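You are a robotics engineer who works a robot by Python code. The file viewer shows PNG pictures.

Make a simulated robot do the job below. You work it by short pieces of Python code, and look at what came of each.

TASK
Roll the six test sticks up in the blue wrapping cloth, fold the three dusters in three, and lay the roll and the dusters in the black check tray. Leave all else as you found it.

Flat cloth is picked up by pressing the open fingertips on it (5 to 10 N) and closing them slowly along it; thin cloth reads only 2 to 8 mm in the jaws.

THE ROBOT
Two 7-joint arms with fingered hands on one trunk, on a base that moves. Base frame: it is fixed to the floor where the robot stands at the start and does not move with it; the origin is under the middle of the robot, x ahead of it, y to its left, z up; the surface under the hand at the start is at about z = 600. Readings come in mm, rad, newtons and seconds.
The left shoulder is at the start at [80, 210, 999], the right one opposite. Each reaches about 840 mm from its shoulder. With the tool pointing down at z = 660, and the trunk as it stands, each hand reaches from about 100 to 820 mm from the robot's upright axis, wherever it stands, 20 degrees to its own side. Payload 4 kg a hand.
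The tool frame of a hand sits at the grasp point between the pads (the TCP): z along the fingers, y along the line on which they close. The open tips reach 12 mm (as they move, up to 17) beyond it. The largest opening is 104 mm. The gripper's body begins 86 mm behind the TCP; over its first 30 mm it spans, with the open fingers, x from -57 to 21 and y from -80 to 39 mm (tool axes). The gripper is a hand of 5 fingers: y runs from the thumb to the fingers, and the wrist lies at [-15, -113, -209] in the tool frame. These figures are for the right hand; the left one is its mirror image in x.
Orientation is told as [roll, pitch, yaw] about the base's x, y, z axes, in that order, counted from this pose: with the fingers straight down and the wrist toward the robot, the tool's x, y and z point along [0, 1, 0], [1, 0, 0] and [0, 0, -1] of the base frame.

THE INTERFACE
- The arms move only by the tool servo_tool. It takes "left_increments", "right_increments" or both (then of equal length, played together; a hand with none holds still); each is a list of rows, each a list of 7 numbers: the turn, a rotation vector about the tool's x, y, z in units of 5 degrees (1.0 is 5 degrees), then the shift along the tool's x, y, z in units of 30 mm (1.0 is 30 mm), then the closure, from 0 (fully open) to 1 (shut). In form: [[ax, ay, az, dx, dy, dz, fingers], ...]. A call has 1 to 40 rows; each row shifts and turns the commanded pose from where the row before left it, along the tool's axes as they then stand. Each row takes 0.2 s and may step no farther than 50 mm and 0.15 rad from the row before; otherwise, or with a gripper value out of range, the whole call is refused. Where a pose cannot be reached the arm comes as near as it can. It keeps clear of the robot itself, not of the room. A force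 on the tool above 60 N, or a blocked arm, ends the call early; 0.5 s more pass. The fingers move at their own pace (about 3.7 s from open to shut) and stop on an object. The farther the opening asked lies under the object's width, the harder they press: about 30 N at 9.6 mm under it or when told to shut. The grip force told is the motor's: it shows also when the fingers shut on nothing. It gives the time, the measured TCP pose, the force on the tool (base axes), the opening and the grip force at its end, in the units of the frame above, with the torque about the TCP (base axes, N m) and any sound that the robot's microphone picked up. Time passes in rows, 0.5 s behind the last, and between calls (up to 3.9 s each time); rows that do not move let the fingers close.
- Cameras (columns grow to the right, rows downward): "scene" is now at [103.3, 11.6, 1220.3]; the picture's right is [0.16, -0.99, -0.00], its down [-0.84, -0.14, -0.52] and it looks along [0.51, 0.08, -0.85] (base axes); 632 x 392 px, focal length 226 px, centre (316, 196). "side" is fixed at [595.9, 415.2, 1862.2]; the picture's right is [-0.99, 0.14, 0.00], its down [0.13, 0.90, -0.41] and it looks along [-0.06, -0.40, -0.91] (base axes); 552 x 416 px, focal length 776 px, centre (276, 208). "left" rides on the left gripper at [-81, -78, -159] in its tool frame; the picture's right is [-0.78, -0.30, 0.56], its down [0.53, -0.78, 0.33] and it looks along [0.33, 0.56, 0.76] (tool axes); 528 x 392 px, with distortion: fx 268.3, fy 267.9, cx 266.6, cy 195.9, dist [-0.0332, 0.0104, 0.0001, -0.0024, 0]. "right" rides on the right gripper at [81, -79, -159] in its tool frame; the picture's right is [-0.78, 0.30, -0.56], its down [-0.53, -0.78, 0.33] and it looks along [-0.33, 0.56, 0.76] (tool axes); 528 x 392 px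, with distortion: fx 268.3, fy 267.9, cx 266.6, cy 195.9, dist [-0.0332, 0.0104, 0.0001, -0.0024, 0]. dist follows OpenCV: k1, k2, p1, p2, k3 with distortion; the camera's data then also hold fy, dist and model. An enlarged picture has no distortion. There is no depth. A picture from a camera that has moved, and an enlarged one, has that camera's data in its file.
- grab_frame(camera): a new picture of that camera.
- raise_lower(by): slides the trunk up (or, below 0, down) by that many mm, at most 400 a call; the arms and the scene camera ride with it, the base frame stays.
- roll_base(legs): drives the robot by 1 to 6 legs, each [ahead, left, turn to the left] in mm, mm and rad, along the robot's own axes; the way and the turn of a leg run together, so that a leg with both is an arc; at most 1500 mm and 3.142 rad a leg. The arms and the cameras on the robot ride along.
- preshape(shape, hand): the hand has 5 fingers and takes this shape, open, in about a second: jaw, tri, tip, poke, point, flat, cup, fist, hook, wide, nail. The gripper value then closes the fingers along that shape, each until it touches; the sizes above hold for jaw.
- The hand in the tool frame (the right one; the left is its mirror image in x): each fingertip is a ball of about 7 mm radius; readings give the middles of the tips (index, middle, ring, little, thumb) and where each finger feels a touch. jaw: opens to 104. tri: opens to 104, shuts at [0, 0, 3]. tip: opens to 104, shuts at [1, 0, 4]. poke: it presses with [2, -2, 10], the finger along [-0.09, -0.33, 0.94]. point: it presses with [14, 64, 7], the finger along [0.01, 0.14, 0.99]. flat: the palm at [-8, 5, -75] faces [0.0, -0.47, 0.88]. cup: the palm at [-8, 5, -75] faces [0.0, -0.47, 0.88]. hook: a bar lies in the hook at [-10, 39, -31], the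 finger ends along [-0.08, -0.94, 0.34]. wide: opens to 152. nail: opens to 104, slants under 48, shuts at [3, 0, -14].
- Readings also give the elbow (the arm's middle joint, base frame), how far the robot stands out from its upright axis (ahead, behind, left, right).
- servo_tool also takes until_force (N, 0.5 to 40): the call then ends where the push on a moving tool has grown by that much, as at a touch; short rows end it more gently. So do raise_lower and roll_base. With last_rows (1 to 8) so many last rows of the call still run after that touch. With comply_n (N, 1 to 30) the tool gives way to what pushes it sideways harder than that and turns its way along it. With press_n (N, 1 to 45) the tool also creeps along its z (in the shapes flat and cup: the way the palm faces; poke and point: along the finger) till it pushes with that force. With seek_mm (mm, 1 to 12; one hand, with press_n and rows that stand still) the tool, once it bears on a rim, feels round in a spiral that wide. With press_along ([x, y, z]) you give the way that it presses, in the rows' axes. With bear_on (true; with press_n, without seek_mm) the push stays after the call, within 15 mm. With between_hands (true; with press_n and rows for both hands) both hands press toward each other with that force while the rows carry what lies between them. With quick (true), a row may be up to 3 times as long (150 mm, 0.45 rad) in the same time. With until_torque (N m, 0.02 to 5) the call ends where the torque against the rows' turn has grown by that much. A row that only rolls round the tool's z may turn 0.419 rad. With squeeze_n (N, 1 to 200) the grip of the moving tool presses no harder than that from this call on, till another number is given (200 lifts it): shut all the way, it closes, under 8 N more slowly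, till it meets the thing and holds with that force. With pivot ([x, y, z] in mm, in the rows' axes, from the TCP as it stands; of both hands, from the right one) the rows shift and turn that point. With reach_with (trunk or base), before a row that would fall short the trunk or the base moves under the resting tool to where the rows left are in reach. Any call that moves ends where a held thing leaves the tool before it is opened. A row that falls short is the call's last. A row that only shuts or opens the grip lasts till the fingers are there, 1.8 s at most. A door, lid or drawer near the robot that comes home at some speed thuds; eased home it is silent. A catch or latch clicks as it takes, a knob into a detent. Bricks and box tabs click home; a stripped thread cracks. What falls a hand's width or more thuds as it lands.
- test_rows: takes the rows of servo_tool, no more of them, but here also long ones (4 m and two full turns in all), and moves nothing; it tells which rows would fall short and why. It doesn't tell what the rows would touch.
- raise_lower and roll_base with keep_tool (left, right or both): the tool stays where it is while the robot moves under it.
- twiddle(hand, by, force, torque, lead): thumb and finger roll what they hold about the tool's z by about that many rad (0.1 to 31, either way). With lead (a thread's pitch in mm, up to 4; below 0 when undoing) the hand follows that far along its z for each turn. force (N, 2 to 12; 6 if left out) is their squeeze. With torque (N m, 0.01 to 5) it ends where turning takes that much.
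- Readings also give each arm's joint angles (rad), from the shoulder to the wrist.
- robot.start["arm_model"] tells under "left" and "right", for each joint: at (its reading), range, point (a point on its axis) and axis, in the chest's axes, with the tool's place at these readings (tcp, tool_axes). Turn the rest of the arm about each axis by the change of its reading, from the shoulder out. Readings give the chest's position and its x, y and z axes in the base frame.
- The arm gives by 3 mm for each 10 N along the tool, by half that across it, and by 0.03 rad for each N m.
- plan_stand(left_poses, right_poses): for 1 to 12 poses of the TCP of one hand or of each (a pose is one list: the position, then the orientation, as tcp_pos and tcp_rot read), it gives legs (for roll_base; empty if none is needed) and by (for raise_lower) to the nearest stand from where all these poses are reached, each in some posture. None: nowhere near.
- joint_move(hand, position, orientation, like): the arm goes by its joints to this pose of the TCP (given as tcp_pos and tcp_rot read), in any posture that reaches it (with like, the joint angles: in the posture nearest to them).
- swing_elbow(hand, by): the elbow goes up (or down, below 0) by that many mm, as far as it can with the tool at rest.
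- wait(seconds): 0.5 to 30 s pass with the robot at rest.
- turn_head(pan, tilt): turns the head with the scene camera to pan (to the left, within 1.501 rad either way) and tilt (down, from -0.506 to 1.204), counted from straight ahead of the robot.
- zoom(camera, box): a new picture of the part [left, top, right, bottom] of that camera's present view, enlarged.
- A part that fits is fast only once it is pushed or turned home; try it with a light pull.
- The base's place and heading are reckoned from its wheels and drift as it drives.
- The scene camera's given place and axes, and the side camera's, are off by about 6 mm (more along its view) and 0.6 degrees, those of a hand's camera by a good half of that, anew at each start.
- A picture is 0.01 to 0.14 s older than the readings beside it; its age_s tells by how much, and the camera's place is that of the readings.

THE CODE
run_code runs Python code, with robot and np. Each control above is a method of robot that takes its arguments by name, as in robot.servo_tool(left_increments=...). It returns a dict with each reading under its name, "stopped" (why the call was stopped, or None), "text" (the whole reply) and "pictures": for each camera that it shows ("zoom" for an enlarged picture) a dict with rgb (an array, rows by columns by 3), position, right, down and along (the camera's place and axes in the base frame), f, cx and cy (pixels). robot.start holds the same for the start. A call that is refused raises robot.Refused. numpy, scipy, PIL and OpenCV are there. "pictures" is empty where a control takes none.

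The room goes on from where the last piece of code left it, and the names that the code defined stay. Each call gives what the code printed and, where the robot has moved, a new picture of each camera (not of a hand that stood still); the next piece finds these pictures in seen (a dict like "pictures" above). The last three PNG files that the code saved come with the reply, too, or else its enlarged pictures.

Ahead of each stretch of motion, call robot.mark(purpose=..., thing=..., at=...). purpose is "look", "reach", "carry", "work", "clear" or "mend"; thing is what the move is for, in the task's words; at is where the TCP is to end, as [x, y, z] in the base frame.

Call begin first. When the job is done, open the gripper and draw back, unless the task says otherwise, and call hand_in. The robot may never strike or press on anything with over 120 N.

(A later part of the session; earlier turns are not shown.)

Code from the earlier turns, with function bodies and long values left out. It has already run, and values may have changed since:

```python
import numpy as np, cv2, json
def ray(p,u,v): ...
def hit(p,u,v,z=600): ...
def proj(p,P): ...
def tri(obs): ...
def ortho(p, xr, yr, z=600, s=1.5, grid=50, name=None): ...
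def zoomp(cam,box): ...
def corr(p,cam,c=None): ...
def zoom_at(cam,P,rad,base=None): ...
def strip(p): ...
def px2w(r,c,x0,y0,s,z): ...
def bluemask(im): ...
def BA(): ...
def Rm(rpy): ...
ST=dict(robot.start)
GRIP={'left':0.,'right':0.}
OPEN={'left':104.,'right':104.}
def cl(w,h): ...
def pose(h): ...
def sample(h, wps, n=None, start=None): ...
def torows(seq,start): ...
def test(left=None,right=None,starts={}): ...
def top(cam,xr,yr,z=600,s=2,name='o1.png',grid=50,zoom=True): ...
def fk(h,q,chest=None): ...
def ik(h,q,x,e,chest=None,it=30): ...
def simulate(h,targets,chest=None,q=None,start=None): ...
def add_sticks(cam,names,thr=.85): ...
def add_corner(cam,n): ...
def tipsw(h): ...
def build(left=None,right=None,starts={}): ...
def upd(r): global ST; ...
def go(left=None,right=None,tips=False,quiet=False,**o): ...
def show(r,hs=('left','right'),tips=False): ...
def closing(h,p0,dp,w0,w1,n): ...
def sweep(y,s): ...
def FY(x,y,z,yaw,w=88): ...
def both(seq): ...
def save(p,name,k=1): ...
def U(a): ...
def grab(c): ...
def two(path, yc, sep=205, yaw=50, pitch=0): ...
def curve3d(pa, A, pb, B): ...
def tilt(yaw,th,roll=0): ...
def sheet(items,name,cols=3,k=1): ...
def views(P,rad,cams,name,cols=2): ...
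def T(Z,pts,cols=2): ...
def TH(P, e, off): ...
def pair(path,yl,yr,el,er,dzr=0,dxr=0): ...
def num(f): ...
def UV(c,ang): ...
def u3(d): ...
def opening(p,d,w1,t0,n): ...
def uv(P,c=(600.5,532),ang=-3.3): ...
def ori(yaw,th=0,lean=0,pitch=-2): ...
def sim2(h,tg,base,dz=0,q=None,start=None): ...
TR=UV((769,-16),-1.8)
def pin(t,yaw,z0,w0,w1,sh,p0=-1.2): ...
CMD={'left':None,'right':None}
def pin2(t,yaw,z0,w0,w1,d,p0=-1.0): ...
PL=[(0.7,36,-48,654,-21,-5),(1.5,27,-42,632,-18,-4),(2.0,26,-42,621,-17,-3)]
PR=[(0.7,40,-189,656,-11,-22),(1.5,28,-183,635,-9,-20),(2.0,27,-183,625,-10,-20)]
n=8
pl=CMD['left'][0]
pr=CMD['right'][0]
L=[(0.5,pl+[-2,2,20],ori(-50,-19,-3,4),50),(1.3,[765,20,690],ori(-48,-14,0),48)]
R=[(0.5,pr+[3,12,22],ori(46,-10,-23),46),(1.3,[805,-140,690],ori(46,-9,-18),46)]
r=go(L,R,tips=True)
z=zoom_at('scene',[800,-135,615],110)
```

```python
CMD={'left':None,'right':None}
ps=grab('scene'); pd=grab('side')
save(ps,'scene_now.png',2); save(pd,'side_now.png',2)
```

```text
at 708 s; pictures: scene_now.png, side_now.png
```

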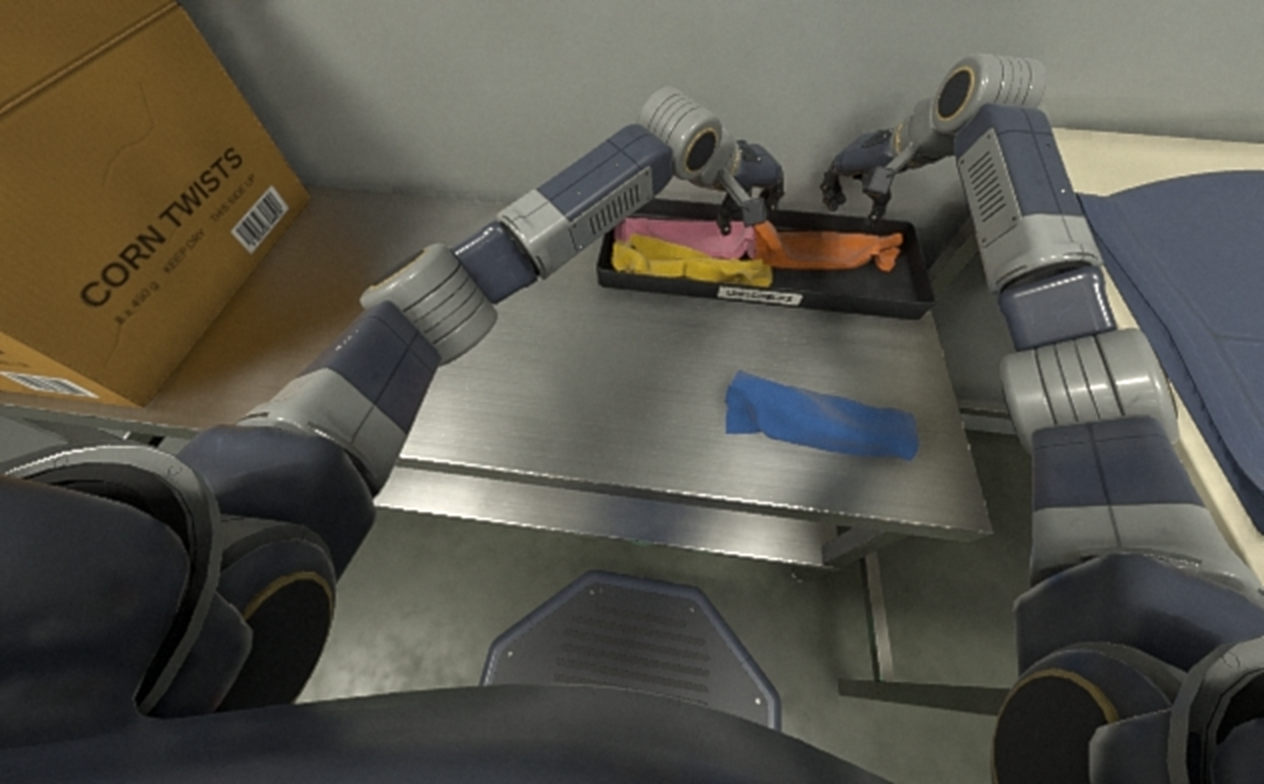

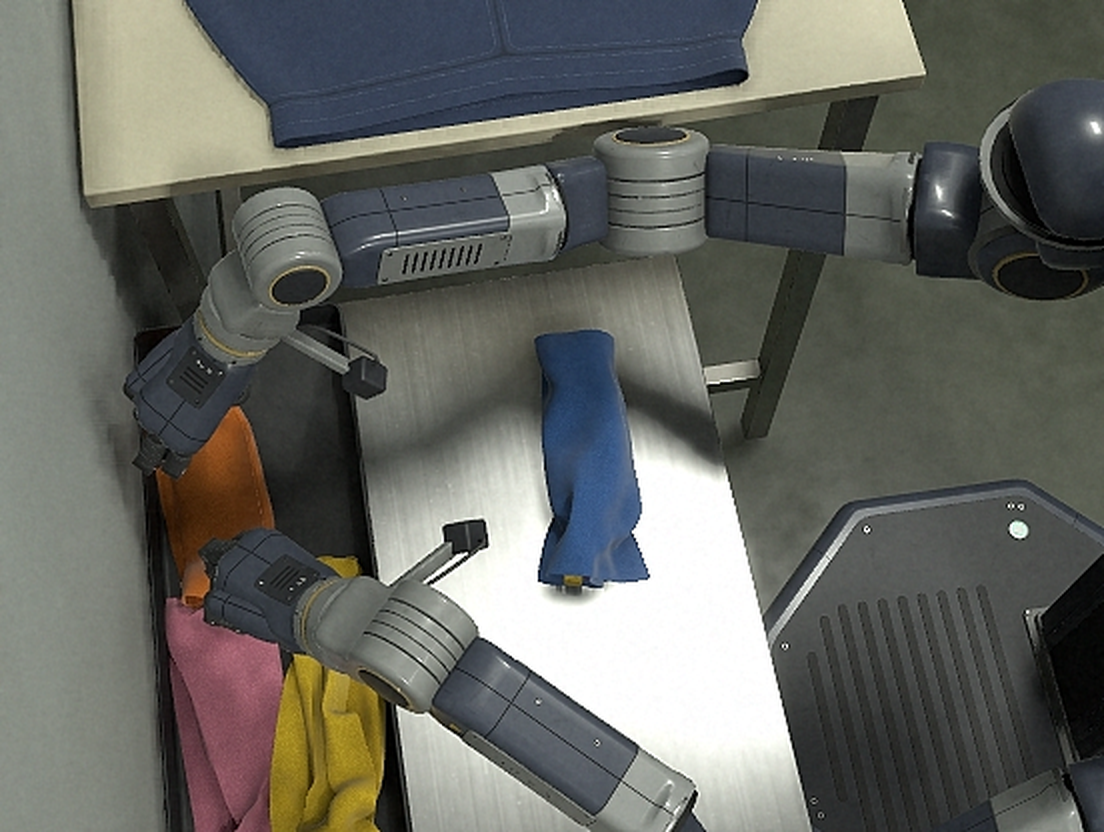

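```python
Z=views([730,90,615],150,['scene','side','left','right'],'v1.png')
Z2=views([800,-130,615],140,['scene','side','left','right'],'v2.png')
```

```text
at 708 s; pictures: v1.png, v2.png
```

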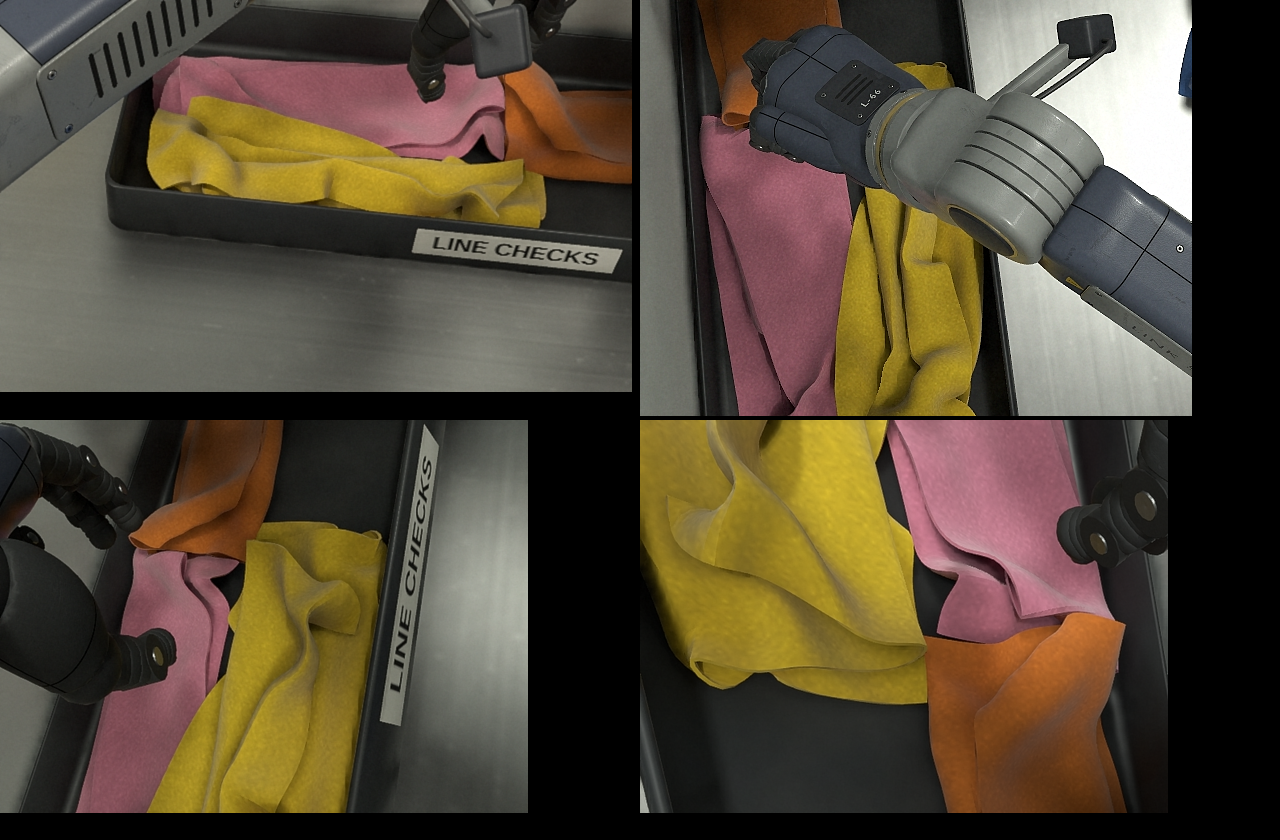

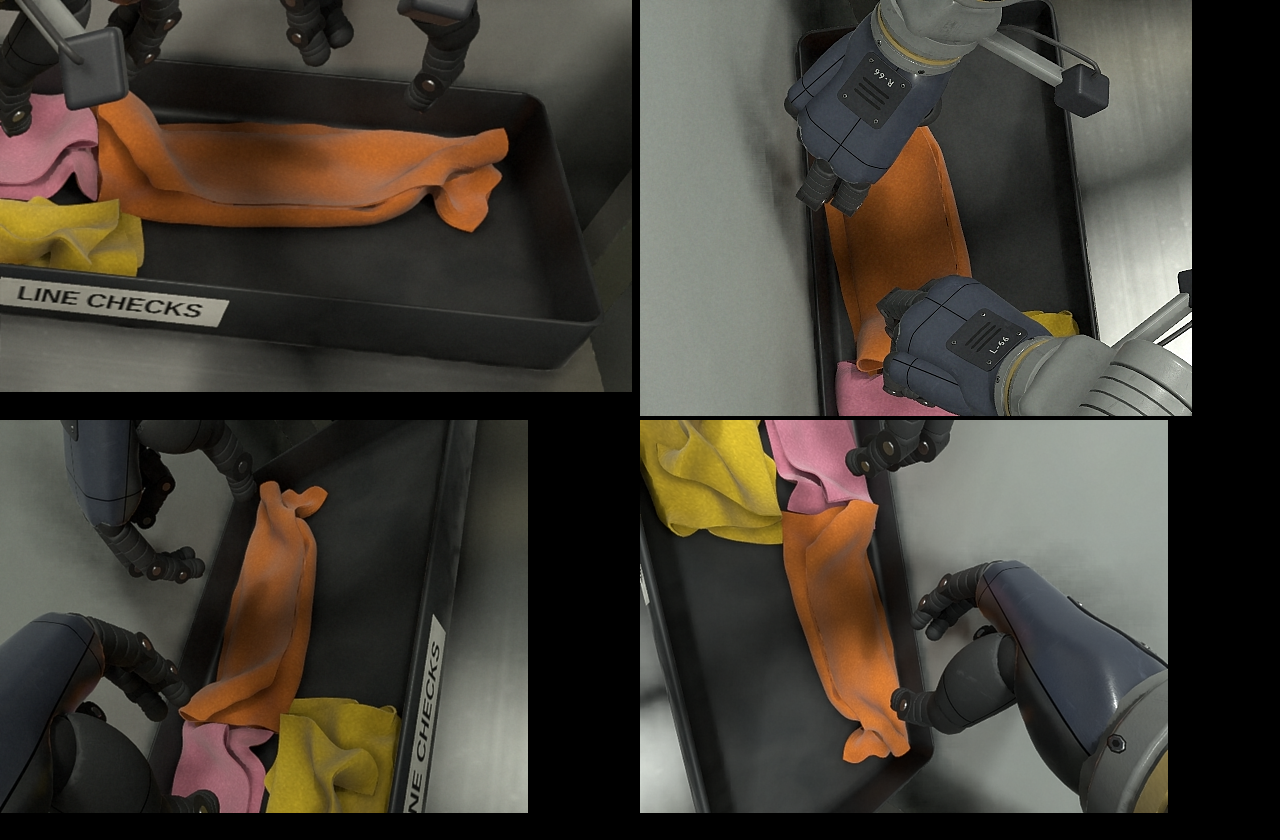

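```python
Za=views([720,10,615],60,['scene','side','left','right'],'v1.png')
Zb=views([725,175,615],70,['scene','side','left','right'],'v2.png')
q=top('side',(660,880),(-60,250),z=612,s=3,name='o1.png')
```

```text
Traceback (most recent call last):
  File "code275", line 2, in <module>
    Zb=views([725,175,615],70,['scene','side','left','right'],'v2.png')
  File "code110", line 9, in views
    Z=[zoom_at(c,P,rad) for c in cams]; sheet(Z,name,cols); return [corr(z,c) for z,c in zip(Z,cams)]
                                        ~~~~~^^^^^^^^^^^^^
  File "code110", line 2, in sheet
    ims=[np.array(Image.fromarray(p['rgb']).resize((int(528*k),int(392*k)),Image.LANCZOS)) if p['rgb'].shape[1]==528 else None for p in items]
                                                                                              ~^^^^^^^
TypeError: 'NoneType' object is not subscriptable
at 708 s; pictures: v1.png
```

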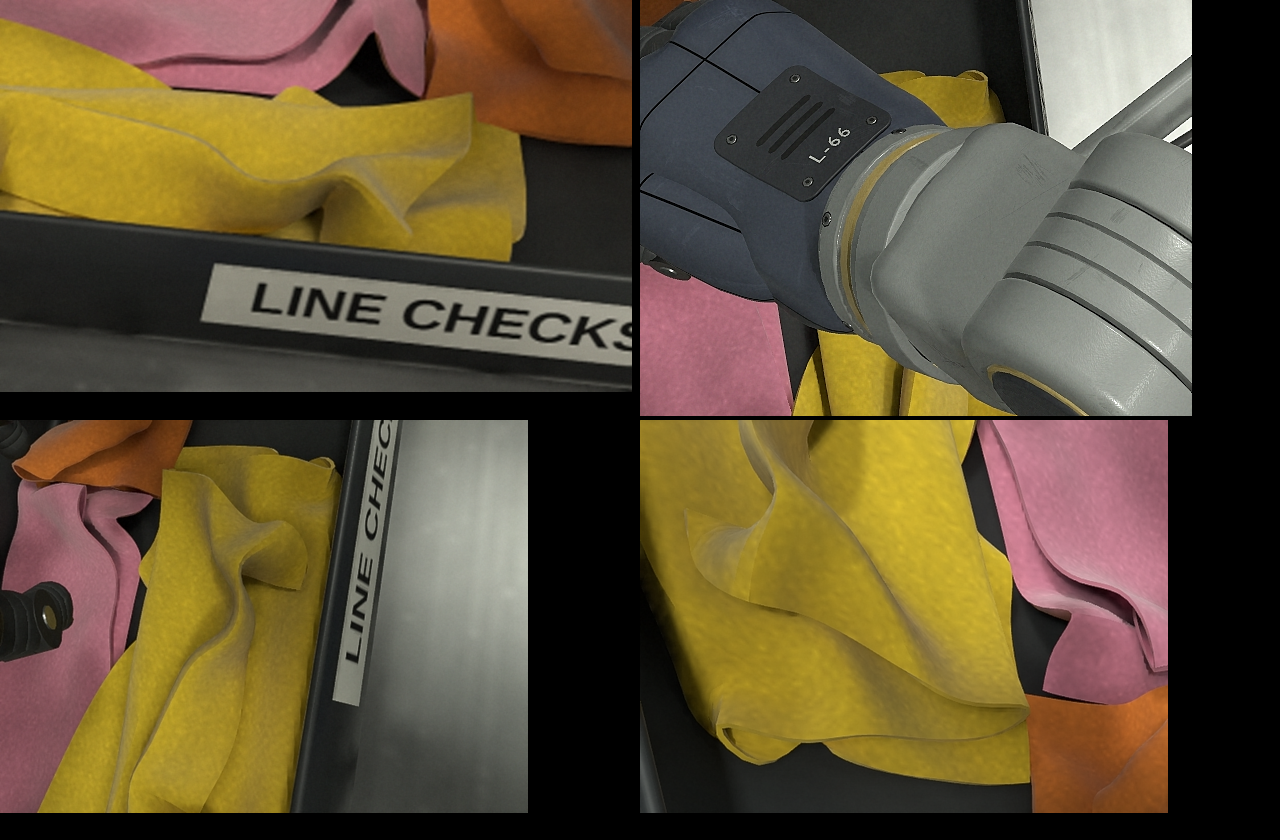

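```python
Zb=views([725,175,615],70,['scene','side'],'v2.png')
q=top('side',(660,880),(-60,250),z=612,s=3,name='o1.png')
pl=grab('left'); save(pl,'l.png',2)
```

```text
at 708 s; pictures: v2.png, o1.png, l.png
```

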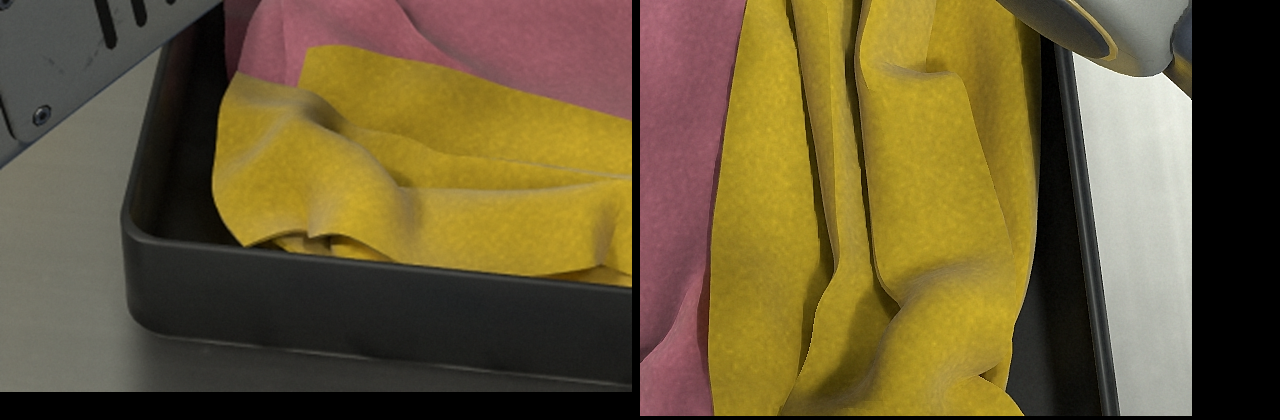

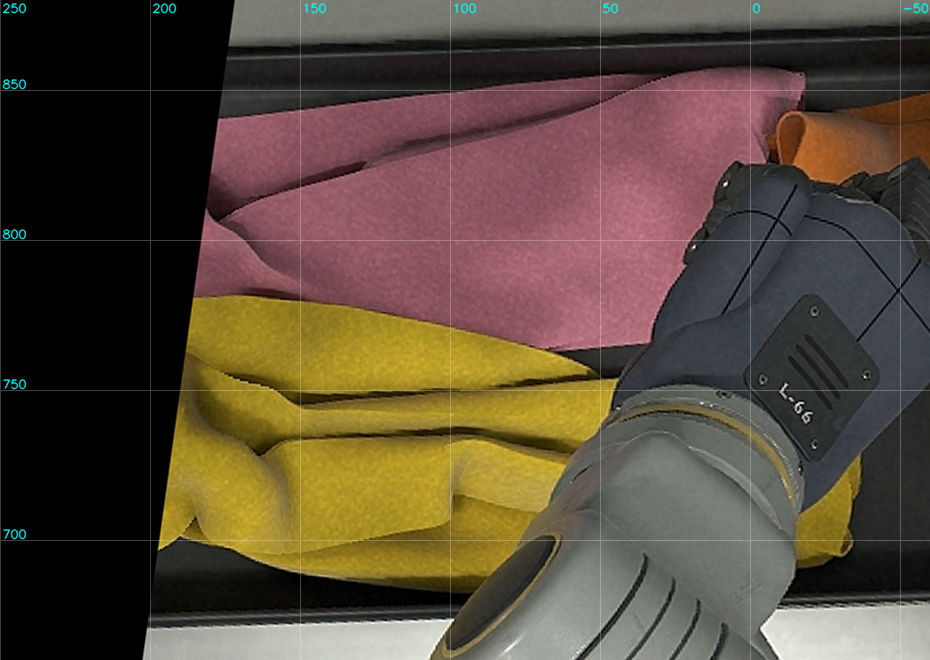

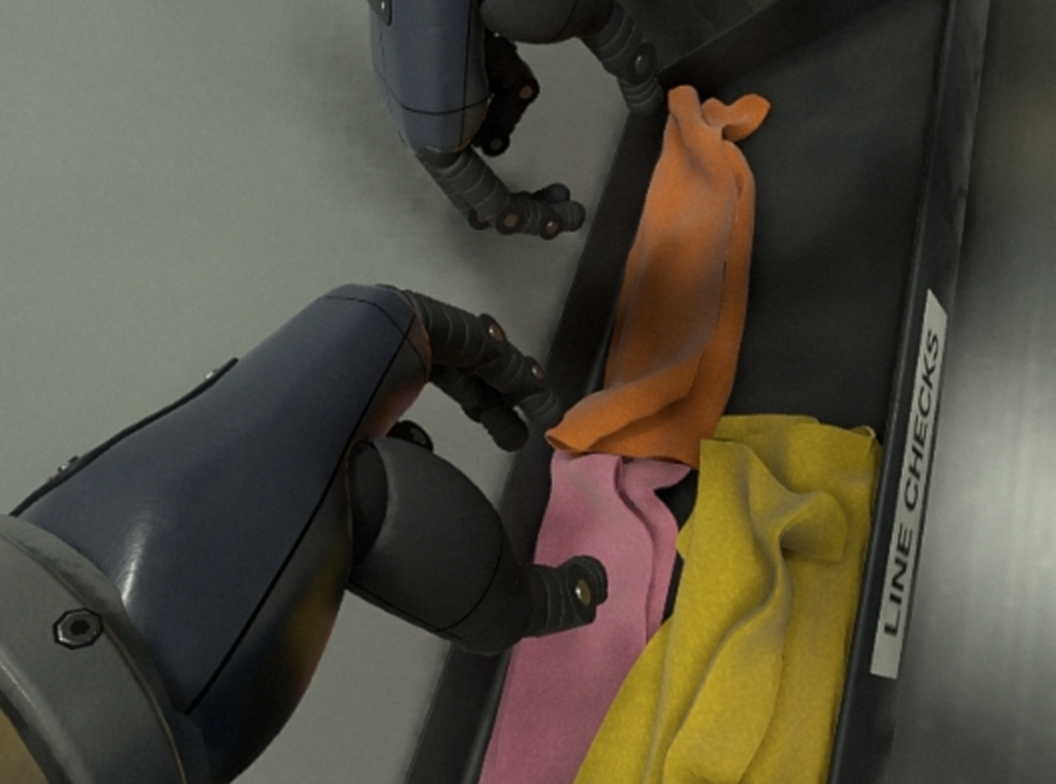

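```python
print('right corner'); T(Za,[(408,226),(303,590),(686,510)])
print('far fold right end'); T(Za,[(471,93),(162,470),(1028,712)])
print('crest fork'); T(Za,[(330,175),(243,562),(772,480)])
print('near fold right end'); T(Za,[(978,76),(326,463),(722,735)])
print('left corner'); 
for z in (610,620,630): print(z,hit(Zb[0],245,246,z).round(1), hit(Zb[0],238,72,z).round(1))
print('tunnel'); T(Zb,[(310,235),(978,376)])
print('edge kink'); T(Zb,[(600,265),(961,80)])
print('crest'); T(Zb,[(400,188),(897,303)])
def sim3(h,tg,base,dz=0,q=None,start=None,pr=True):
    b0=ST['robot x, y, heading']
    chest=np.array(ST['chest position'])+[base[0]-b0[0],base[1]-b0[1],dz]
    q=np.array(ST[h+'_joint angles'] if q is None else q);p,R,_,_=fk(h,q,chest);e=pose(h)[1] if start is None else start
    for x,ee in tg:
        x=np.array(x,float); ymin=1e9
        for a in np.linspace(0,1,16)[1:]:
            q,err,pts=ik(h,q,p+(x-p)*a,e+(np.array(ee)-e)*a,chest); ymin=min(ymin,pts[3][1])
        p,e=x,np.array(ee,float)
        if pr: print(h[0],x.round(),np.round(ee),'err %.3f'%err,'elb',pts[3].round(),'ymin %.0f'%ymin,'wr',pts[5].round(),'q',q.round(2))
    return q
for base,dz in (((72,140),0),((60,150),60),((50,160),95)):
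    print(base,dz)
    sim3('right',[([715,10,680],ori(45)),([715,10,622],ori(45)),(TR(-5,25,820),ori(45,-10)),(TR(-92,25,730),ori(45)),(TR(-8,25,660),ori(45)),(TR(-42,25,622),ori(45)),([600,60,800],ori(45)),([430,60,640],ori(45))],base,dz)
    sim3('left',[([720,180,680],ori(-45)),([720,180,622],ori(-45)),(TR(-5,205,820),ori(-45,-10)),(TR(-92,205,730),ori(-45)),(TR(-8,205,660),ori(-45)),(TR(-42,205,622),ori(-45)),([600,260,800],ori(-45)),([430,260,640],ori(-45))],base,dz)
```

```text
right corner
[689.4   3.2 633.5] [ 9.1 10.8  2.8]
far fold right end
[756.9 -23.9 620.5] [0.4 0.3 0.4]
crest fork
[705.5  11.6 634.7] [2.1 2.2 0.4]
near fold right end
[695.9 -34.2 609.7] [2.2 1.8 1.5]
left corner
610 [703.1 198.9 610. ] [776.4 214.  610. ]
620 [692.9 196.9 620. ] [764.8 211.8 620. ]
630 [682.6 195.  630. ] [753.1 209.5 630. ]
tunnel
[709.  182.6 610.6] [2.1 2.1]
edge kink
[706.3  99.2 614.7] [3.7 3.7]
crest
[729.3 159.7 613.6] [2.7 2.7]
(72, 140) 0
r [715.  10. 680.] [ 0. -2. 45.] err 0.000 elb [ 387. -186.  758.] ymin -188 wr [640. -86. 885.] q [ 0.42  1.12 -0.77  1.11  1.04 -1.34 -0.43]
r [715.  10. 622.] [ 0. -2. 45.] err 0.000 elb [ 372. -182.  732.] ymin -186 wr [640. -86. 827.] q [ 0.42  1.02 -0.8   1.08  1.01 -1.24 -0.5 ]
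r [763.   9. 820.] [-7. -9. 46.] err 0.000 elb [ 424. -178.  838.] ymin -185 wr [ 654.  -87. 1009.] q [ 0.34  1.41 -0.68  0.96  1.08 -1.36 -0.47]
r [676.   6. 730.] [ 0. -2. 45.] err 0.000 elb [ 382. -204.  764.] ymin -204 wr [602. -90. 935.] q [ 0.48  1.14 -0.76  1.31  1.06 -1.49 -0.31]
r [760.   9. 660.] [ 0. -2. 45.] err 0.000 elb [ 408. -164.  778.] ymin -202 wr [685. -87. 865.] q [ 0.31  1.2  -0.75  0.81  1.08 -1.23 -0.58]
r [726.   8. 622.] [ 0. -2. 45.] err 0.000 elb [ 379. -178.  739.] ymin -178 wr [651. -88. 827.] q [ 0.4   1.04 -0.79  1.01  1.02 -1.22 -0.53]
r [600.  60. 800.] [ 0. -2. 45.] err 0.000 elb [ 397. -195.  785.] ymin -197 wr [ 525.  -36. 1005.] q [ 0.43  1.22 -0.72  1.6   1.08 -1.69  0.01]
r [430.  60. 640.] [ 0. -2. 45.] err 0.000 elb [ 202. -169.  624.] ymin -207 wr [355. -36. 845.] q [ 0.95  0.41 -1.24  2.28  0.62 -1.67 -0.09]
l [720. 180. 680.] [ -0.  -2. -45.] err 0.000 elb [415. 445. 791.] ymin 387 wr [645. 276. 885.] q [ 0.28  1.23 -0.99  1.05  1.1  -1.19 -0.22]
l [720. 180. 622.] [ -0.  -2. -45.] err 0.000 elb [403. 443. 764.] ymin 443 wr [645. 276. 827.] q [ 0.28  1.13 -1.03  1.02  1.07 -1.08 -0.26]
l [758. 189. 820.] [  7.  -9. -46.] err 0.000 elb [437. 440. 863.] ymin 440 wr [ 649.  285. 1009.] q [ 0.24  1.48 -0.9   0.97  1.14 -1.24 -0.26]
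l [671. 186. 730.] [ -0.  -2. -45.] err 0.000 elb [408. 472. 798.] ymin 443 wr [596. 282. 935.] q [ 0.38  1.25 -0.98  1.31  1.11 -1.33 -0.06]
l [755. 189. 660.] [ -0.  -2. -45.] err 0.000 elb [424. 427. 798.] ymin 427 wr [680. 285. 865.] q [ 0.21  1.26 -0.97  0.82  1.15 -1.11 -0.36]
l [721. 188. 622.] [ -0.  -2. -45.] err 0.000 elb [402. 447. 763.] ymin 429 wr [646. 283. 827.] q [ 0.3   1.13 -1.03  1.02  1.08 -1.08 -0.28]
l [600. 260. 800.] [ -0.  -2. -45.] err 0.000 elb [377. 530. 810.] ymin 455 wr [ 525.  356. 1005.] q [ 0.61  1.31 -0.87  1.61  1.26 -1.58 -0.  ]
l [430. 260. 640.] [ -0.  -2. -45.] err 0.000 elb [190. 523. 657.] ymin 523 wr [355. 356. 845.] q [ 1.23  0.62 -1.44  2.29  0.84 -1.52 -0.04]
(60, 150) 60
r [715.  10. 680.] [ 0. -2. 45.] err 0.000 elb [ 365. -171.  798.] ymin -175 wr [640. -86. 885.] q [ 0.41  1.04 -0.79  1.    1.03 -1.22 -0.55]
r [715.  10. 622.] [ 0. -2. 45.] err 0.000 elb [ 354. -163.  779.] ymin -170 wr [640. -86. 827.] q [ 0.4   0.96 -0.81  0.92  1.02 -1.11 -0.64]
r [763.   9. 820.] [-7. -9. 46.] err 0.000 elb [ 402. -169.  867.] ymin -171 wr [ 654.  -87. 1009.] q [ 0.36  1.3  -0.71  0.94  1.07 -1.26 -0.55]
r [676.   6. 730.] [ 0. -2. 45.] err 0.000 elb [ 354. -191.  798.] ymin -191 wr [602. -90. 935.] q [ 0.5   1.04 -0.8   1.25  1.03 -1.37 -0.42]
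r [760.   9. 660.] [ 0. -2. 45.] err 0.000 elb [ 393. -144.  825.] ymin -189 wr [685. -87. 865.] q [ 0.28  1.15 -0.75  0.66  1.1  -1.11 -0.72]
r [726.   8. 622.] [ 0. -2. 45.] err 0.000 elb [ 362. -159.  787.] ymin -159 wr [651. -88. 827.] q [ 0.37  1.   -0.79  0.85  1.05 -1.09 -0.67]
r [600.  60. 800.] [ 0. -2. 45.] err 0.000 elb [ 360. -188.  805.] ymin -188 wr [ 525.  -36. 1005.] q [ 0.48  1.07 -0.79  1.6   1.   -1.58 -0.09]
r [430.  60. 640.] [ 0. -2. 45.] err 0.000 elb [117. -53. 662.] ymin -193 wr [355. -36. 845.] q [ 1.24 -0.02 -1.33  2.17  0.4  -1.61 -0.58]
l [720. 180. 680.] [ -0.  -2. -45.] err 0.000 elb [399. 440. 830.] ymin 396 wr [645. 276. 885.] q [ 0.22  1.15 -1.02  0.93  1.08 -1.06 -0.29]
l [720. 180. 622.] [ -0.  -2. -45.] err 0.000 elb [389. 432. 808.] ymin 432 wr [645. 276. 827.] q [ 0.2   1.07 -1.03  0.85  1.08 -0.94 -0.36]
l [758. 189. 820.] [  7.  -9. -46.] err 0.000 elb [421. 444. 893.] ymin 434 wr [ 649.  285. 1009.] q [ 0.22  1.38 -0.94  0.94  1.1  -1.13 -0.29]
l [671. 186. 730.] [ -0.  -2. -45.] err 0.000 elb [387. 472. 831.] ymin 446 wr [596. 282. 935.] q [ 0.35  1.16 -1.04  1.25  1.05 -1.21 -0.11]
l [755. 189. 660.] [ -0.  -2. -45.] err 0.000 elb [410. 416. 842.] ymin 416 wr [680. 285. 865.] q [ 0.13  1.2  -0.98  0.66  1.17 -0.98 -0.47]
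l [721. 188. 622.] [ -0.  -2. -45.] err 0.000 elb [387. 436. 808.] ymin 418 wr [646. 283. 827.] q [ 0.22  1.07 -1.03  0.85  1.09 -0.95 -0.38]
l [600. 260. 800.] [ -0.  -2. -45.] err 0.000 elb [352. 534. 836.] ymin 446 wr [ 525.  356. 1005.] q [ 0.62  1.18 -0.96  1.61  1.16 -1.46 -0.05]
l [430. 260. 640.] [ -0.  -2. -45.] err 0.000 elb [142. 511. 700.] ymin 511 wr [355. 356. 845.] q [ 1.42  0.5  -1.72  2.17  0.68 -1.35 -0.18]
(50, 160) 95
r [715.  10. 680.] [ 0. -2. 45.] err 0.000 elb [ 353. -155.  828.] ymin -163 wr [640. -86. 885.] q [ 0.39  1.02 -0.78  0.89  1.05 -1.15 -0.65]
r [715.  10. 622.] [ 0. -2. 45.] err 0.000 elb [ 346. -145.  812.] ymin -155 wr [640. -86. 827.] q [ 0.36  0.96 -0.79  0.78  1.06 -1.03 -0.75]
r [763.   9. 820.] [-7. -9. 46.] err 0.000 elb [ 388. -158.  890.] ymin -159 wr [ 654.  -87. 1009.] q [ 0.36  1.26 -0.72  0.88  1.08 -1.19 -0.62]
r [676.   6. 730.] [ 0. -2. 45.] err 0.000 elb [ 337. -178.  823.] ymin -178 wr [602. -90. 935.] q [ 0.5   1.   -0.81  1.17  1.02 -1.3  -0.5 ]
r [760.   9. 660.] [ 0. -2. 45.] err 0.000 elb [ 387. -123.  861.] ymin -176 wr [685. -87. 865.] q [ 0.24  1.15 -0.73  0.49  1.15 -1.04 -0.85]
r [726.   8. 622.] [ 0. -2. 45.] err 0.000 elb [ 355. -140.  821.] ymin -140 wr [651. -88. 827.] q [ 0.33  0.99 -0.77  0.7   1.09 -1.02 -0.79]
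r [600.  60. 800.] [ 0. -2. 45.] err 0.000 elb [ 335. -179.  821.] ymin -179 wr [ 525.  -36. 1005.] q [ 0.51  0.99 -0.81  1.57  0.97 -1.51 -0.17]
r [430.  60. 640.] [ 0. -2. 45.] err 0.000 elb [ 93.   1. 702.] ymin -181 wr [355. -36. 845.] q [ 1.24 -0.17 -1.19  2.07  0.35 -1.54 -0.8 ]
l [720. 180. 680.] [ -0.  -2. -45.] err 0.000 elb [390. 432. 858.] ymin 405 wr [645. 276. 885.] q [ 0.16  1.13 -1.01  0.81  1.09 -0.97 -0.35]
l [720. 180. 622.] [ -0.  -2. -45.] err 0.000 elb [382. 420. 840.] ymin 420 wr [645. 276. 827.] q [ 0.12  1.06 -1.01  0.69  1.11 -0.85 -0.45]
l [758. 189. 820.] [  7.  -9. -46.] err 0.000 elb [411. 443. 915.] ymin 424 wr [ 649.  285. 1009.] q [ 0.19  1.33 -0.96  0.88  1.09 -1.05 -0.32]
l [671. 186. 730.] [ -0.  -2. -45.] err 0.000 elb [376. 471. 855.] ymin 445 wr [596. 282. 935.] q [ 0.31  1.11 -1.06  1.17  1.02 -1.13 -0.14]
l [755. 189. 660.] [ -0.  -2. -45.] err 0.000 elb [403. 402. 875.] ymin 402 wr [680. 285. 865.] q [ 0.05  1.19 -0.95  0.49  1.21 -0.89 -0.57]
l [721. 188. 622.] [ -0.  -2. -45.] err 0.000 elb [381. 425. 840.] ymin 404 wr [646. 283. 827.] q [ 0.14  1.06 -1.02  0.69  1.12 -0.85 -0.46]
l [600. 260. 800.] [ -0.  -2. -45.] err 0.000 elb [338. 536. 854.] ymin 437 wr [ 525.  356. 1005.] q [ 0.6   1.11 -1.01  1.57  1.09 -1.39 -0.08]
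l [430. 260. 640.] [ -0.  -2. -45.] err 0.000 elb [126. 513. 731.] ymin 513 wr [355. 356. 845.] q [ 1.46  0.46 -1.83  2.07  0.62 -1.24 -0.22]
at 708 s; pictures: none, as the robot has not moved
```

```python
Zc=views([815,-30,615],55,['scene','side','left','right'],'v1.png')
Zd=views([805,-215,612],55,['scene','left','right'],'v2.png')
```

```text
at 708 s; pictures: v1.png, v2.png
```

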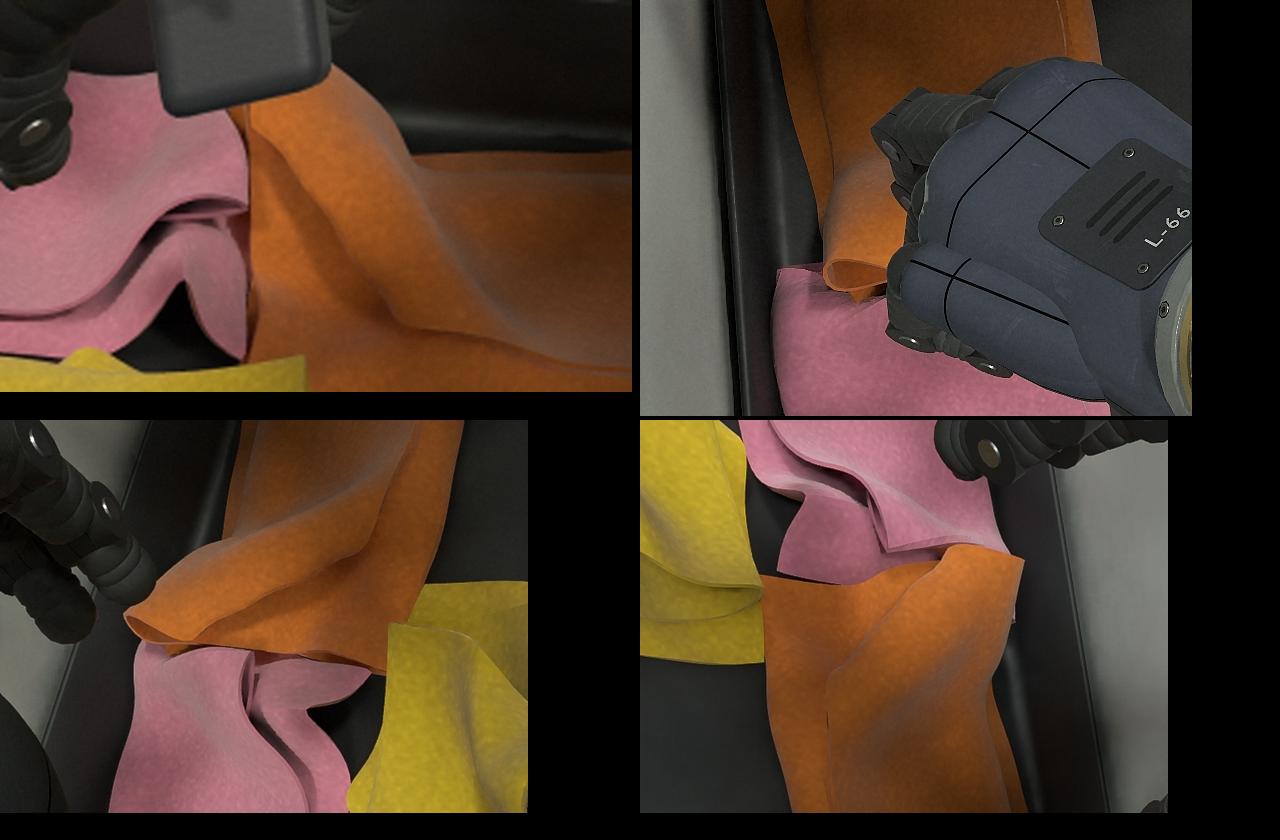

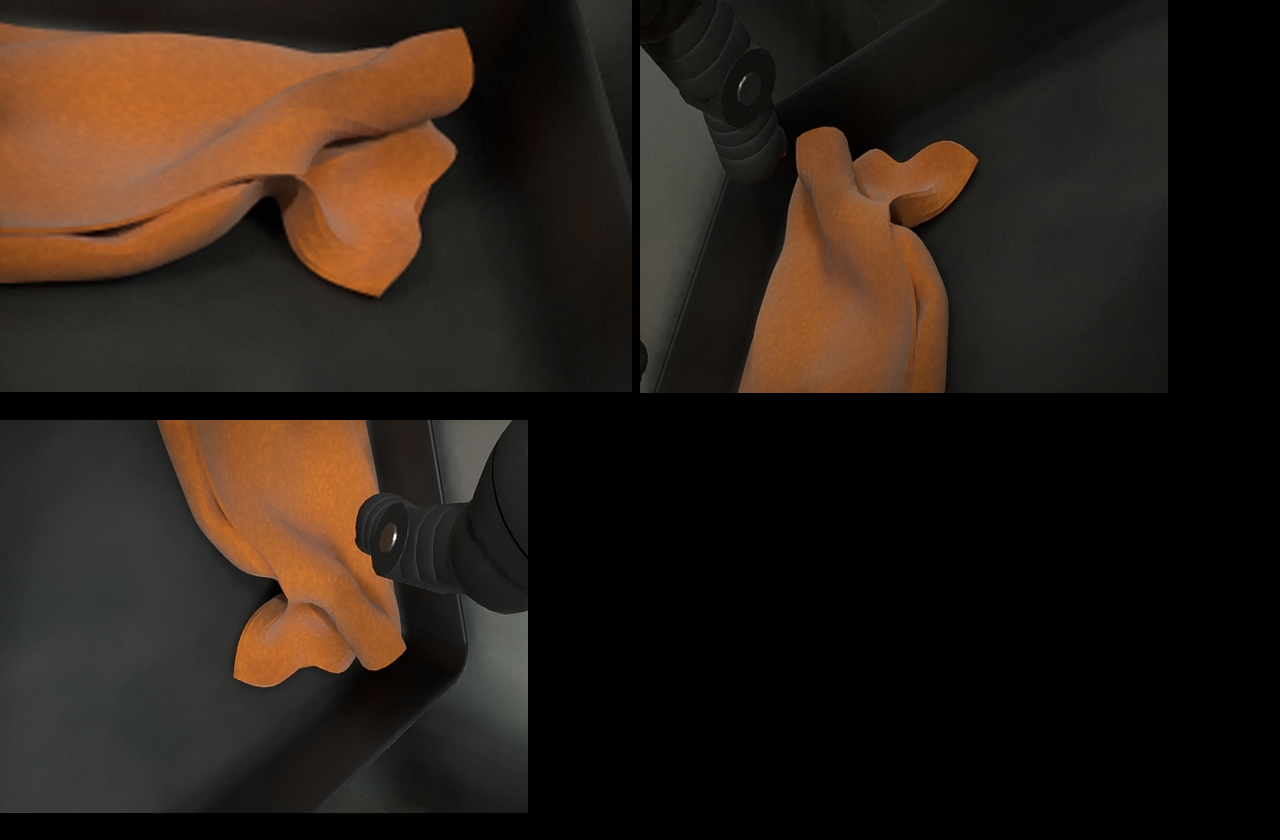

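```python
print('left loop far tip'); T(Zc,[(824,265),(124,614),(1025,559)])
print('left near corner'); T(Zc,[(386,674),(763,575)])
print('flap edge kink'); T(Zc,[(405,325),(378,532),(829,677)])
print('pink near right corner'); T(Zc,[(243,360),(370,669),(777,571)])
print('pink top corner'); T(Zc,[(247,208),(253,652),(888,552)])
print('R tip far'); T(Zd,[(462,28),(796,135),(406,649)])
print('R near corner'); T(Zd,[(379,297),(978,159),(234,677)])
print('R neck'); T(Zd,[(298,177),(891,203),(288,601)])
print('R bump'); T(Zd,[(456,153),(876,149),(338,673)])
print(TR(87,-200,0),TR(0,-244,0),TR(87,0,0))
```

```text
left loop far tip
[836.8  -9.7 640.7] [1.9 2.3 0.6]
left near corner
[764.4 -14.  605.8] [0.2 0.2]
flap edge kink
[769.3 -47.1 621.4] [2.  2.8 1.7]
pink near right corner
[766.8 -13.8 609.5] [0.2 0.1 0.3]
pink top corner
[793.2  -9.7 627.3] [0.3 0.5 0.3]
R tip far
[ 829.3 -236.2  641.8] [0.6 0.7 1.2]
R near corner
[ 779.5 -228.6  607.9] [0.4 1.  1.2]
R neck
[ 794.  -204.5  625.2] [0.6 1.1 1. ]
R bump
[ 816.1 -244.7  617.8] [1.3 1.4 0.9]
[np.float64(862.2392225674442), np.float64(-213.16857603334915), 0] [np.float64(776.6642252150633), np.float64(-259.8796007292385), 0] [np.float64(855.9570707518186), np.float64(-13.26726396020284), 0]
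at 708 s; pictures: none, as the robot has not moved
```

```python
for base in ((72,135),(72,150)):
    for o in (ori(15,-12,-15),ori(25,-12,-18),ori(5,-14,-12)):
        print(base,o)
        q=sim3('right',[([805.7,-140.8,690.4],pose('right')[1])],base,0,pr=False)
        sim3('right',[([812,-218,660],o),([812,-218,622],o),([803,-238,619],o),([800,-225,680],o),([715,10,690],ori(45))],base,0,q=q)
sim3('left',[([815,-3,670],ori(-45,-14)),([815,-3,625],ori(-45,-14)),([720,180,690],ori(-45))],(72,135),0)
print(OPEN,GRIP)
```

```text
(72, 135) [-17.6  -9.7  15.2]
r [ 812. -218.  660.] [-18. -10.  15.] err 0.000 elb [ 368. -230.  765.] ymin -230 wr [ 658. -209.  842.] q [ 0.58  1.15 -0.82  0.87  0.66 -0.92 -0.3 ]
r [ 812. -218.  622.] [-18. -10.  15.] err 0.000 elb [ 362. -225.  751.] ymin -230 wr [ 658. -209.  804.] q [ 0.57  1.09 -0.83  0.83  0.65 -0.84 -0.31]
r [ 803. -238.  619.] [-18. -10.  15.] err 0.000 elb [ 353. -233.  747.] ymin -233 wr [ 649. -229.  801.] q [ 0.62  1.08 -0.82  0.84  0.68 -0.84 -0.37]
r [ 800. -225.  680.] [-18. -10.  15.] err 0.000 elb [ 362. -240.  767.] ymin -240 wr [ 646. -216.  862.] q [ 0.62  1.15 -0.81  0.94  0.67 -0.98 -0.29]
r [715.  10. 690.] [ 0. -2. 45.] err 0.000 elb [ 391. -193.  766.] ymin -239 wr [640. -86. 895.] q [ 0.42  1.15 -0.8   1.11  1.06 -1.34 -0.41]
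(72, 135) [-21.3  -5.3  24.5]
r [ 812. -218.  660.] [-21.  -5.  24.] err 0.000 elb [ 375. -230.  777.] ymin -230 wr [ 667. -216.  849.] q [ 0.56  1.19 -0.82  0.8   0.78 -0.95 -0.54]
r [ 812. -218.  622.] [-21.  -5.  24.] err 0.000 elb [ 370. -224.  762.] ymin -230 wr [ 667. -216.  811.] q [ 0.55  1.13 -0.83  0.76  0.77 -0.87 -0.57]
r [ 803. -238.  619.] [-21.  -5.  24.] err 0.000 elb [ 361. -233.  758.] ymin -233 wr [ 658. -236.  808.] q [ 0.6   1.12 -0.82  0.78  0.79 -0.87 -0.61]
r [ 800. -225.  680.] [-21.  -5.  24.] err 0.000 elb [ 368. -240.  779.] ymin -240 wr [ 655. -223.  869.] q [ 0.61  1.19 -0.81  0.88  0.78 -1.01 -0.53]
r [715.  10. 690.] [ 0. -2. 45.] err 0.000 elb [ 391. -192.  765.] ymin -239 wr [640. -86. 895.] q [ 0.41  1.15 -0.79  1.11  1.05 -1.35 -0.41]
(72, 135) [-13.3 -14.9   5.5]
r [ 812. -218.  660.] [-13. -15.   6.] err 0.000 elb [ 359. -228.  750.] ymin -229 wr [ 647. -200.  831.] q [ 0.59  1.09 -0.81  0.94  0.52 -0.88 -0.04]
r [ 812. -218.  622.] [-13. -15.   6.] err 0.000 elb [ 352. -223.  736.] ymin -228 wr [ 647. -200.  793.] q [ 0.58  1.03 -0.82  0.9   0.5  -0.79 -0.05]
r [ 803. -238.  619.] [-13. -15.   6.] err 0.000 elb [ 343. -231.  732.] ymin -231 wr [ 638. -220.  790.] q [ 0.63  1.02 -0.82  0.92  0.53 -0.79 -0.1 ]
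r [ 800. -225.  680.] [-13. -15.   6.] err 0.000 elb [ 353. -237.  751.] ymin -237 wr [ 635. -207.  851.] q [ 0.63  1.09 -0.8   1.02  0.53 -0.95 -0.05]
r [715.  10. 690.] [ 0. -2. 45.] err 0.000 elb [ 391. -195.  767.] ymin -237 wr [640. -86. 895.] q [ 0.42  1.15 -0.81  1.11  1.07 -1.34 -0.4 ]
(72, 150) [-17.6  -9.7  15.2]
r [ 812. -218.  660.] [-18. -10.  15.] err 0.000 elb [ 367. -219.  768.] ymin -219 wr [ 658. -209.  842.] q [ 0.59  1.16 -0.8   0.84  0.69 -0.91 -0.35]
r [ 812. -218.  622.] [-18. -10.  15.] err 0.000 elb [ 362. -213.  753.] ymin -218 wr [ 658. -209.  804.] q [ 0.58  1.1  -0.82  0.8   0.68 -0.82 -0.37]
r [ 803. -238.  619.] [-18. -10.  15.] err 0.000 elb [ 353. -221.  750.] ymin -221 wr [ 649. -229.  801.] q [ 0.63  1.09 -0.81  0.81  0.72 -0.83 -0.42]
r [ 800. -225.  680.] [-18. -10.  15.] err 0.000 elb [ 360. -229.  769.] ymin -229 wr [ 646. -216.  862.] q [ 0.63  1.16 -0.8   0.91  0.7  -0.97 -0.34]
r [715.  10. 690.] [ 0. -2. 45.] err 0.000 elb [ 387. -185.  766.] ymin -228 wr [640. -86. 895.] q [ 0.44  1.15 -0.79  1.11  1.08 -1.35 -0.44]
(72, 150) [-21.3  -5.3  24.5]
r [ 812. -218.  660.] [-21.  -5.  24.] err 0.000 elb [ 374. -218.  779.] ymin -218 wr [ 667. -216.  849.] q [ 0.57  1.2  -0.81  0.77  0.8  -0.94 -0.59]
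r [ 812. -218.  622.] [-21.  -5.  24.] err 0.000 elb [ 370. -212.  765.] ymin -218 wr [ 667. -216.  811.] q [ 0.56  1.14 -0.81  0.73  0.8  -0.86 -0.62]
r [ 803. -238.  619.] [-21.  -5.  24.] err 0.000 elb [ 361. -221.  761.] ymin -221 wr [ 658. -236.  808.] q [ 0.61  1.13 -0.81  0.74  0.82 -0.87 -0.67]
r [ 800. -225.  680.] [-21.  -5.  24.] err 0.000 elb [ 367. -228.  781.] ymin -228 wr [ 655. -223.  869.] q [ 0.62  1.2  -0.8   0.85  0.81 -1.01 -0.57]
r [715.  10. 690.] [ 0. -2. 45.] err 0.000 elb [ 388. -184.  765.] ymin -228 wr [640. -86. 895.] q [ 0.44  1.14 -0.78  1.11  1.07 -1.36 -0.44]
(72, 150) [-13.3 -14.9   5.5]
r [ 812. -218.  660.] [-13. -15.   6.] err 0.000 elb [ 357. -217.  752.] ymin -218 wr [ 647. -200.  831.] q [ 0.61  1.09 -0.8   0.92  0.55 -0.87 -0.09]
r [ 812. -218.  622.] [-13. -15.   6.] err 0.000 elb [ 351. -211.  738.] ymin -217 wr [ 647. -200.  793.] q [ 0.6   1.04 -0.81  0.87  0.53 -0.78 -0.1 ]
r [ 803. -238.  619.] [-13. -15.   6.] err 0.000 elb [ 342. -219.  735.] ymin -219 wr [ 638. -220.  790.] q [ 0.65  1.03 -0.81  0.89  0.57 -0.78 -0.15]
r [ 800. -225.  680.] [-13. -15.   6.] err 0.000 elb [ 351. -226.  753.] ymin -226 wr [ 635. -207.  851.] q [ 0.65  1.1  -0.79  0.99  0.57 -0.93 -0.09]
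r [715.  10. 690.] [ 0. -2. 45.] err 0.000 elb [ 387. -186.  767.] ymin -226 wr [640. -86. 895.] q [ 0.45  1.15 -0.81  1.11  1.08 -1.35 -0.43]
l [815.  -3. 670.] [ 10. -12. -46.] err 0.003 elb [429. 240. 860.] ymin 240 wr [692.  93. 851.] q [-0.42  1.47 -0.91  0.04  1.11 -0.65 -0.5 ]
l [815.  -3. 625.] [ 10. -12. -46.] err 0.020 elb [426. 242. 839.] ymin 240 wr [686.  95. 806.] q [-0.42  1.4  -0.97  0.04  1.19 -0.56 -0.53]
l [720. 180. 690.] [ -0.  -2. -45.] err 0.000 elb [417. 450. 805.] ymin 256 wr [645. 276. 895.] q [ 0.31  1.28 -1.05  1.05  1.17 -1.17 -0.2 ]
{'left': 104.0, 'right': 104.0} {'left': 0.5384615384615384, 'right': 0.5576923076923077}
at 708 s; pictures: none, as the robot has not moved
```

```python
oL=ori(-35,-20,-10); oR=ori(15,-12,-15)
sim3('left',[([820,-20,660],oL),([820,-20,622],oL)],(72,143),0)
robot.mark(purpose='reach',thing='orange duster',at=[811,-222,655])
r=upd(robot.roll_base(legs=[[0,55,0]],keep_tool='both')); CMD={'left':None,'right':None}
show(r); print(r['robot x, y, heading'],r['right_elbow'],r['chest position'])
sim3('right',[([811,-222,658],oR),([811,-222,620],oR),([808,-240,618],oR)],r['robot x, y, heading'],0)
```

```text
l [820. -20. 660.] [  4. -24. -38.] err 0.000 elb [428. 272. 817.] ymin 272 wr [671.  96. 806.] q [-0.35  1.32 -0.94  0.28  0.95 -0.43 -0.12]
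l [820. -20. 622.] [  4. -24. -38.] err 0.000 elb [420. 256. 809.] ymin 256 wr [671.  96. 768.] q [-0.41  1.3  -0.87  0.13  1.06 -0.33 -0.32]
t 710.0 stopped None
  left [761.7, 18.7, 689.0] [ 10.8 -12.1 -49.6]  F [-0.2, -0.3, 0.4] w 47.8 gf 0.1 touch None
  right [805.4, -142.5, 689.8] [-19.    4.6  44.3]  F [-3.3, -0.2, 0.6] w 45.9 gf 0.1 touch None
[73.9, 140.5, 0.004] [408.0, -197.0, 819.0] [74.0, 143.4, 901.9]
r [ 811. -222.  658.] [-18. -10.  15.] err 0.000 elb [ 366. -226.  764.] ymin -226 wr [ 657. -213.  840.] q [ 0.58  1.14 -0.79  0.85  0.67 -0.91 -0.33]
r [ 811. -222.  620.] [-18. -10.  15.] err 0.000 elb [ 361. -220.  750.] ymin -225 wr [ 657. -213.  802.] q [ 0.58  1.09 -0.81  0.81  0.66 -0.83 -0.35]
r [ 808. -240.  618.] [-18. -10.  15.] err 0.000 elb [ 358. -225.  750.] ymin -225 wr [ 654. -231.  800.] q [ 0.6   1.09 -0.8   0.79  0.7  -0.82 -0.41]
at 710 s; pictures: scene, side
```

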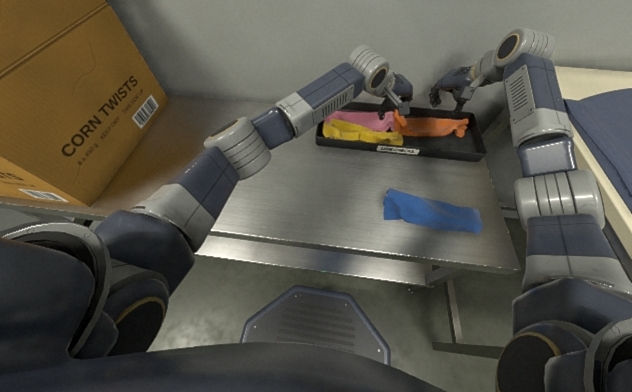

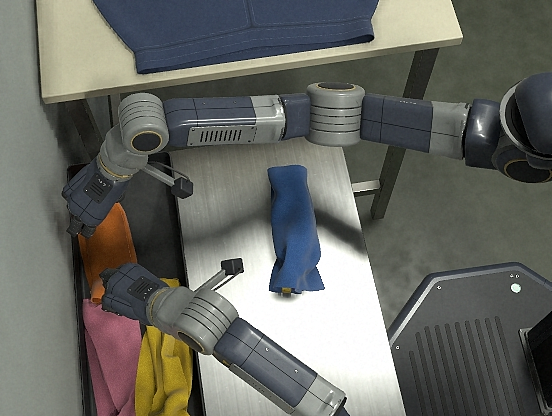

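```python
oL=ori(-25,-24,-14)
sim3('left',[([820,-20,660],oL),([820,-20,620],oL)],ST['robot x, y, heading'],0)
L=[(1.6,[818,-19,660],oL,8)]
R=[(1.6,[810,-221,660],oR,26)]
t=test(L,R,{})
r=go(L,R,tips=True)
Zc=views([815,-25,620],55,['scene','side','left'],'v1.png')
Zd=views([805,-220,615],55,['scene','side','right'],'v2.png')
```

```text
l [820. -20. 660.] [ -2. -30. -28.] err 0.000 elb [424. 289. 792.] ymin 289 wr [651.  92. 786.] q [-0.29  1.24 -0.97  0.45  0.51 -0.38  0.46]
l [820. -20. 620.] [ -2. -30. -28.] err 0.000 elb [417. 278. 784.] ymin 278 wr [651.  92. 746.] q [-0.34  1.2  -0.97  0.34  0.51 -0.26  0.45]
every row is in reach
left fingertips at the last pose, as now bent (base frame): [[840.0, -40.0, 672.0], [848.0, -24.0, 672.0], [801.0, 21.0, 703.0], [803.0, 33.0, 709.0], [795.0, -6.0, 642.0]]
right fingertips at the last pose, as now bent (base frame): [[836.0, -205.0, 660.0], [841.0, -222.0, 664.0], [795.0, -231.0, 719.0], [795.0, -240.0, 728.0], [781.0, -229.0, 652.0]]
t 712.6 stopped None
  left [818.7, -18.1, 660.2] [ -1.8 -29.4 -27.5] err [0.7 0.9 0.2] F [-1.1, -0.7, 1.1] w 8.4 gf 0.1 touch None
   tips [[-9.5, 10.6, 4.0], [0.0, -11.3, 3.1]] j [-0.274, 1.22, -0.953, 0.499, 0.468, -0.4, 0.475] elb [422.0, 295.0, 788.0]
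  right [810.2, -220.8, 659.9] [-17.5  -9.8  15.2] err [ 0.2  0.2 -0.1] F [-4.3, 2.8, -0.6] w 26.5 gf 0.0 touch None
   tips [[9.7, 20.3, 3.5], [-0.4, -21.1, 3.4]] j [0.585, 1.133, -0.775, 0.878, 0.654, -0.93, -0.333] elb [364.0, -224.0, 762.0]
at 713 s; pictures: scene, right, left, side, v1.png, v2.png
```

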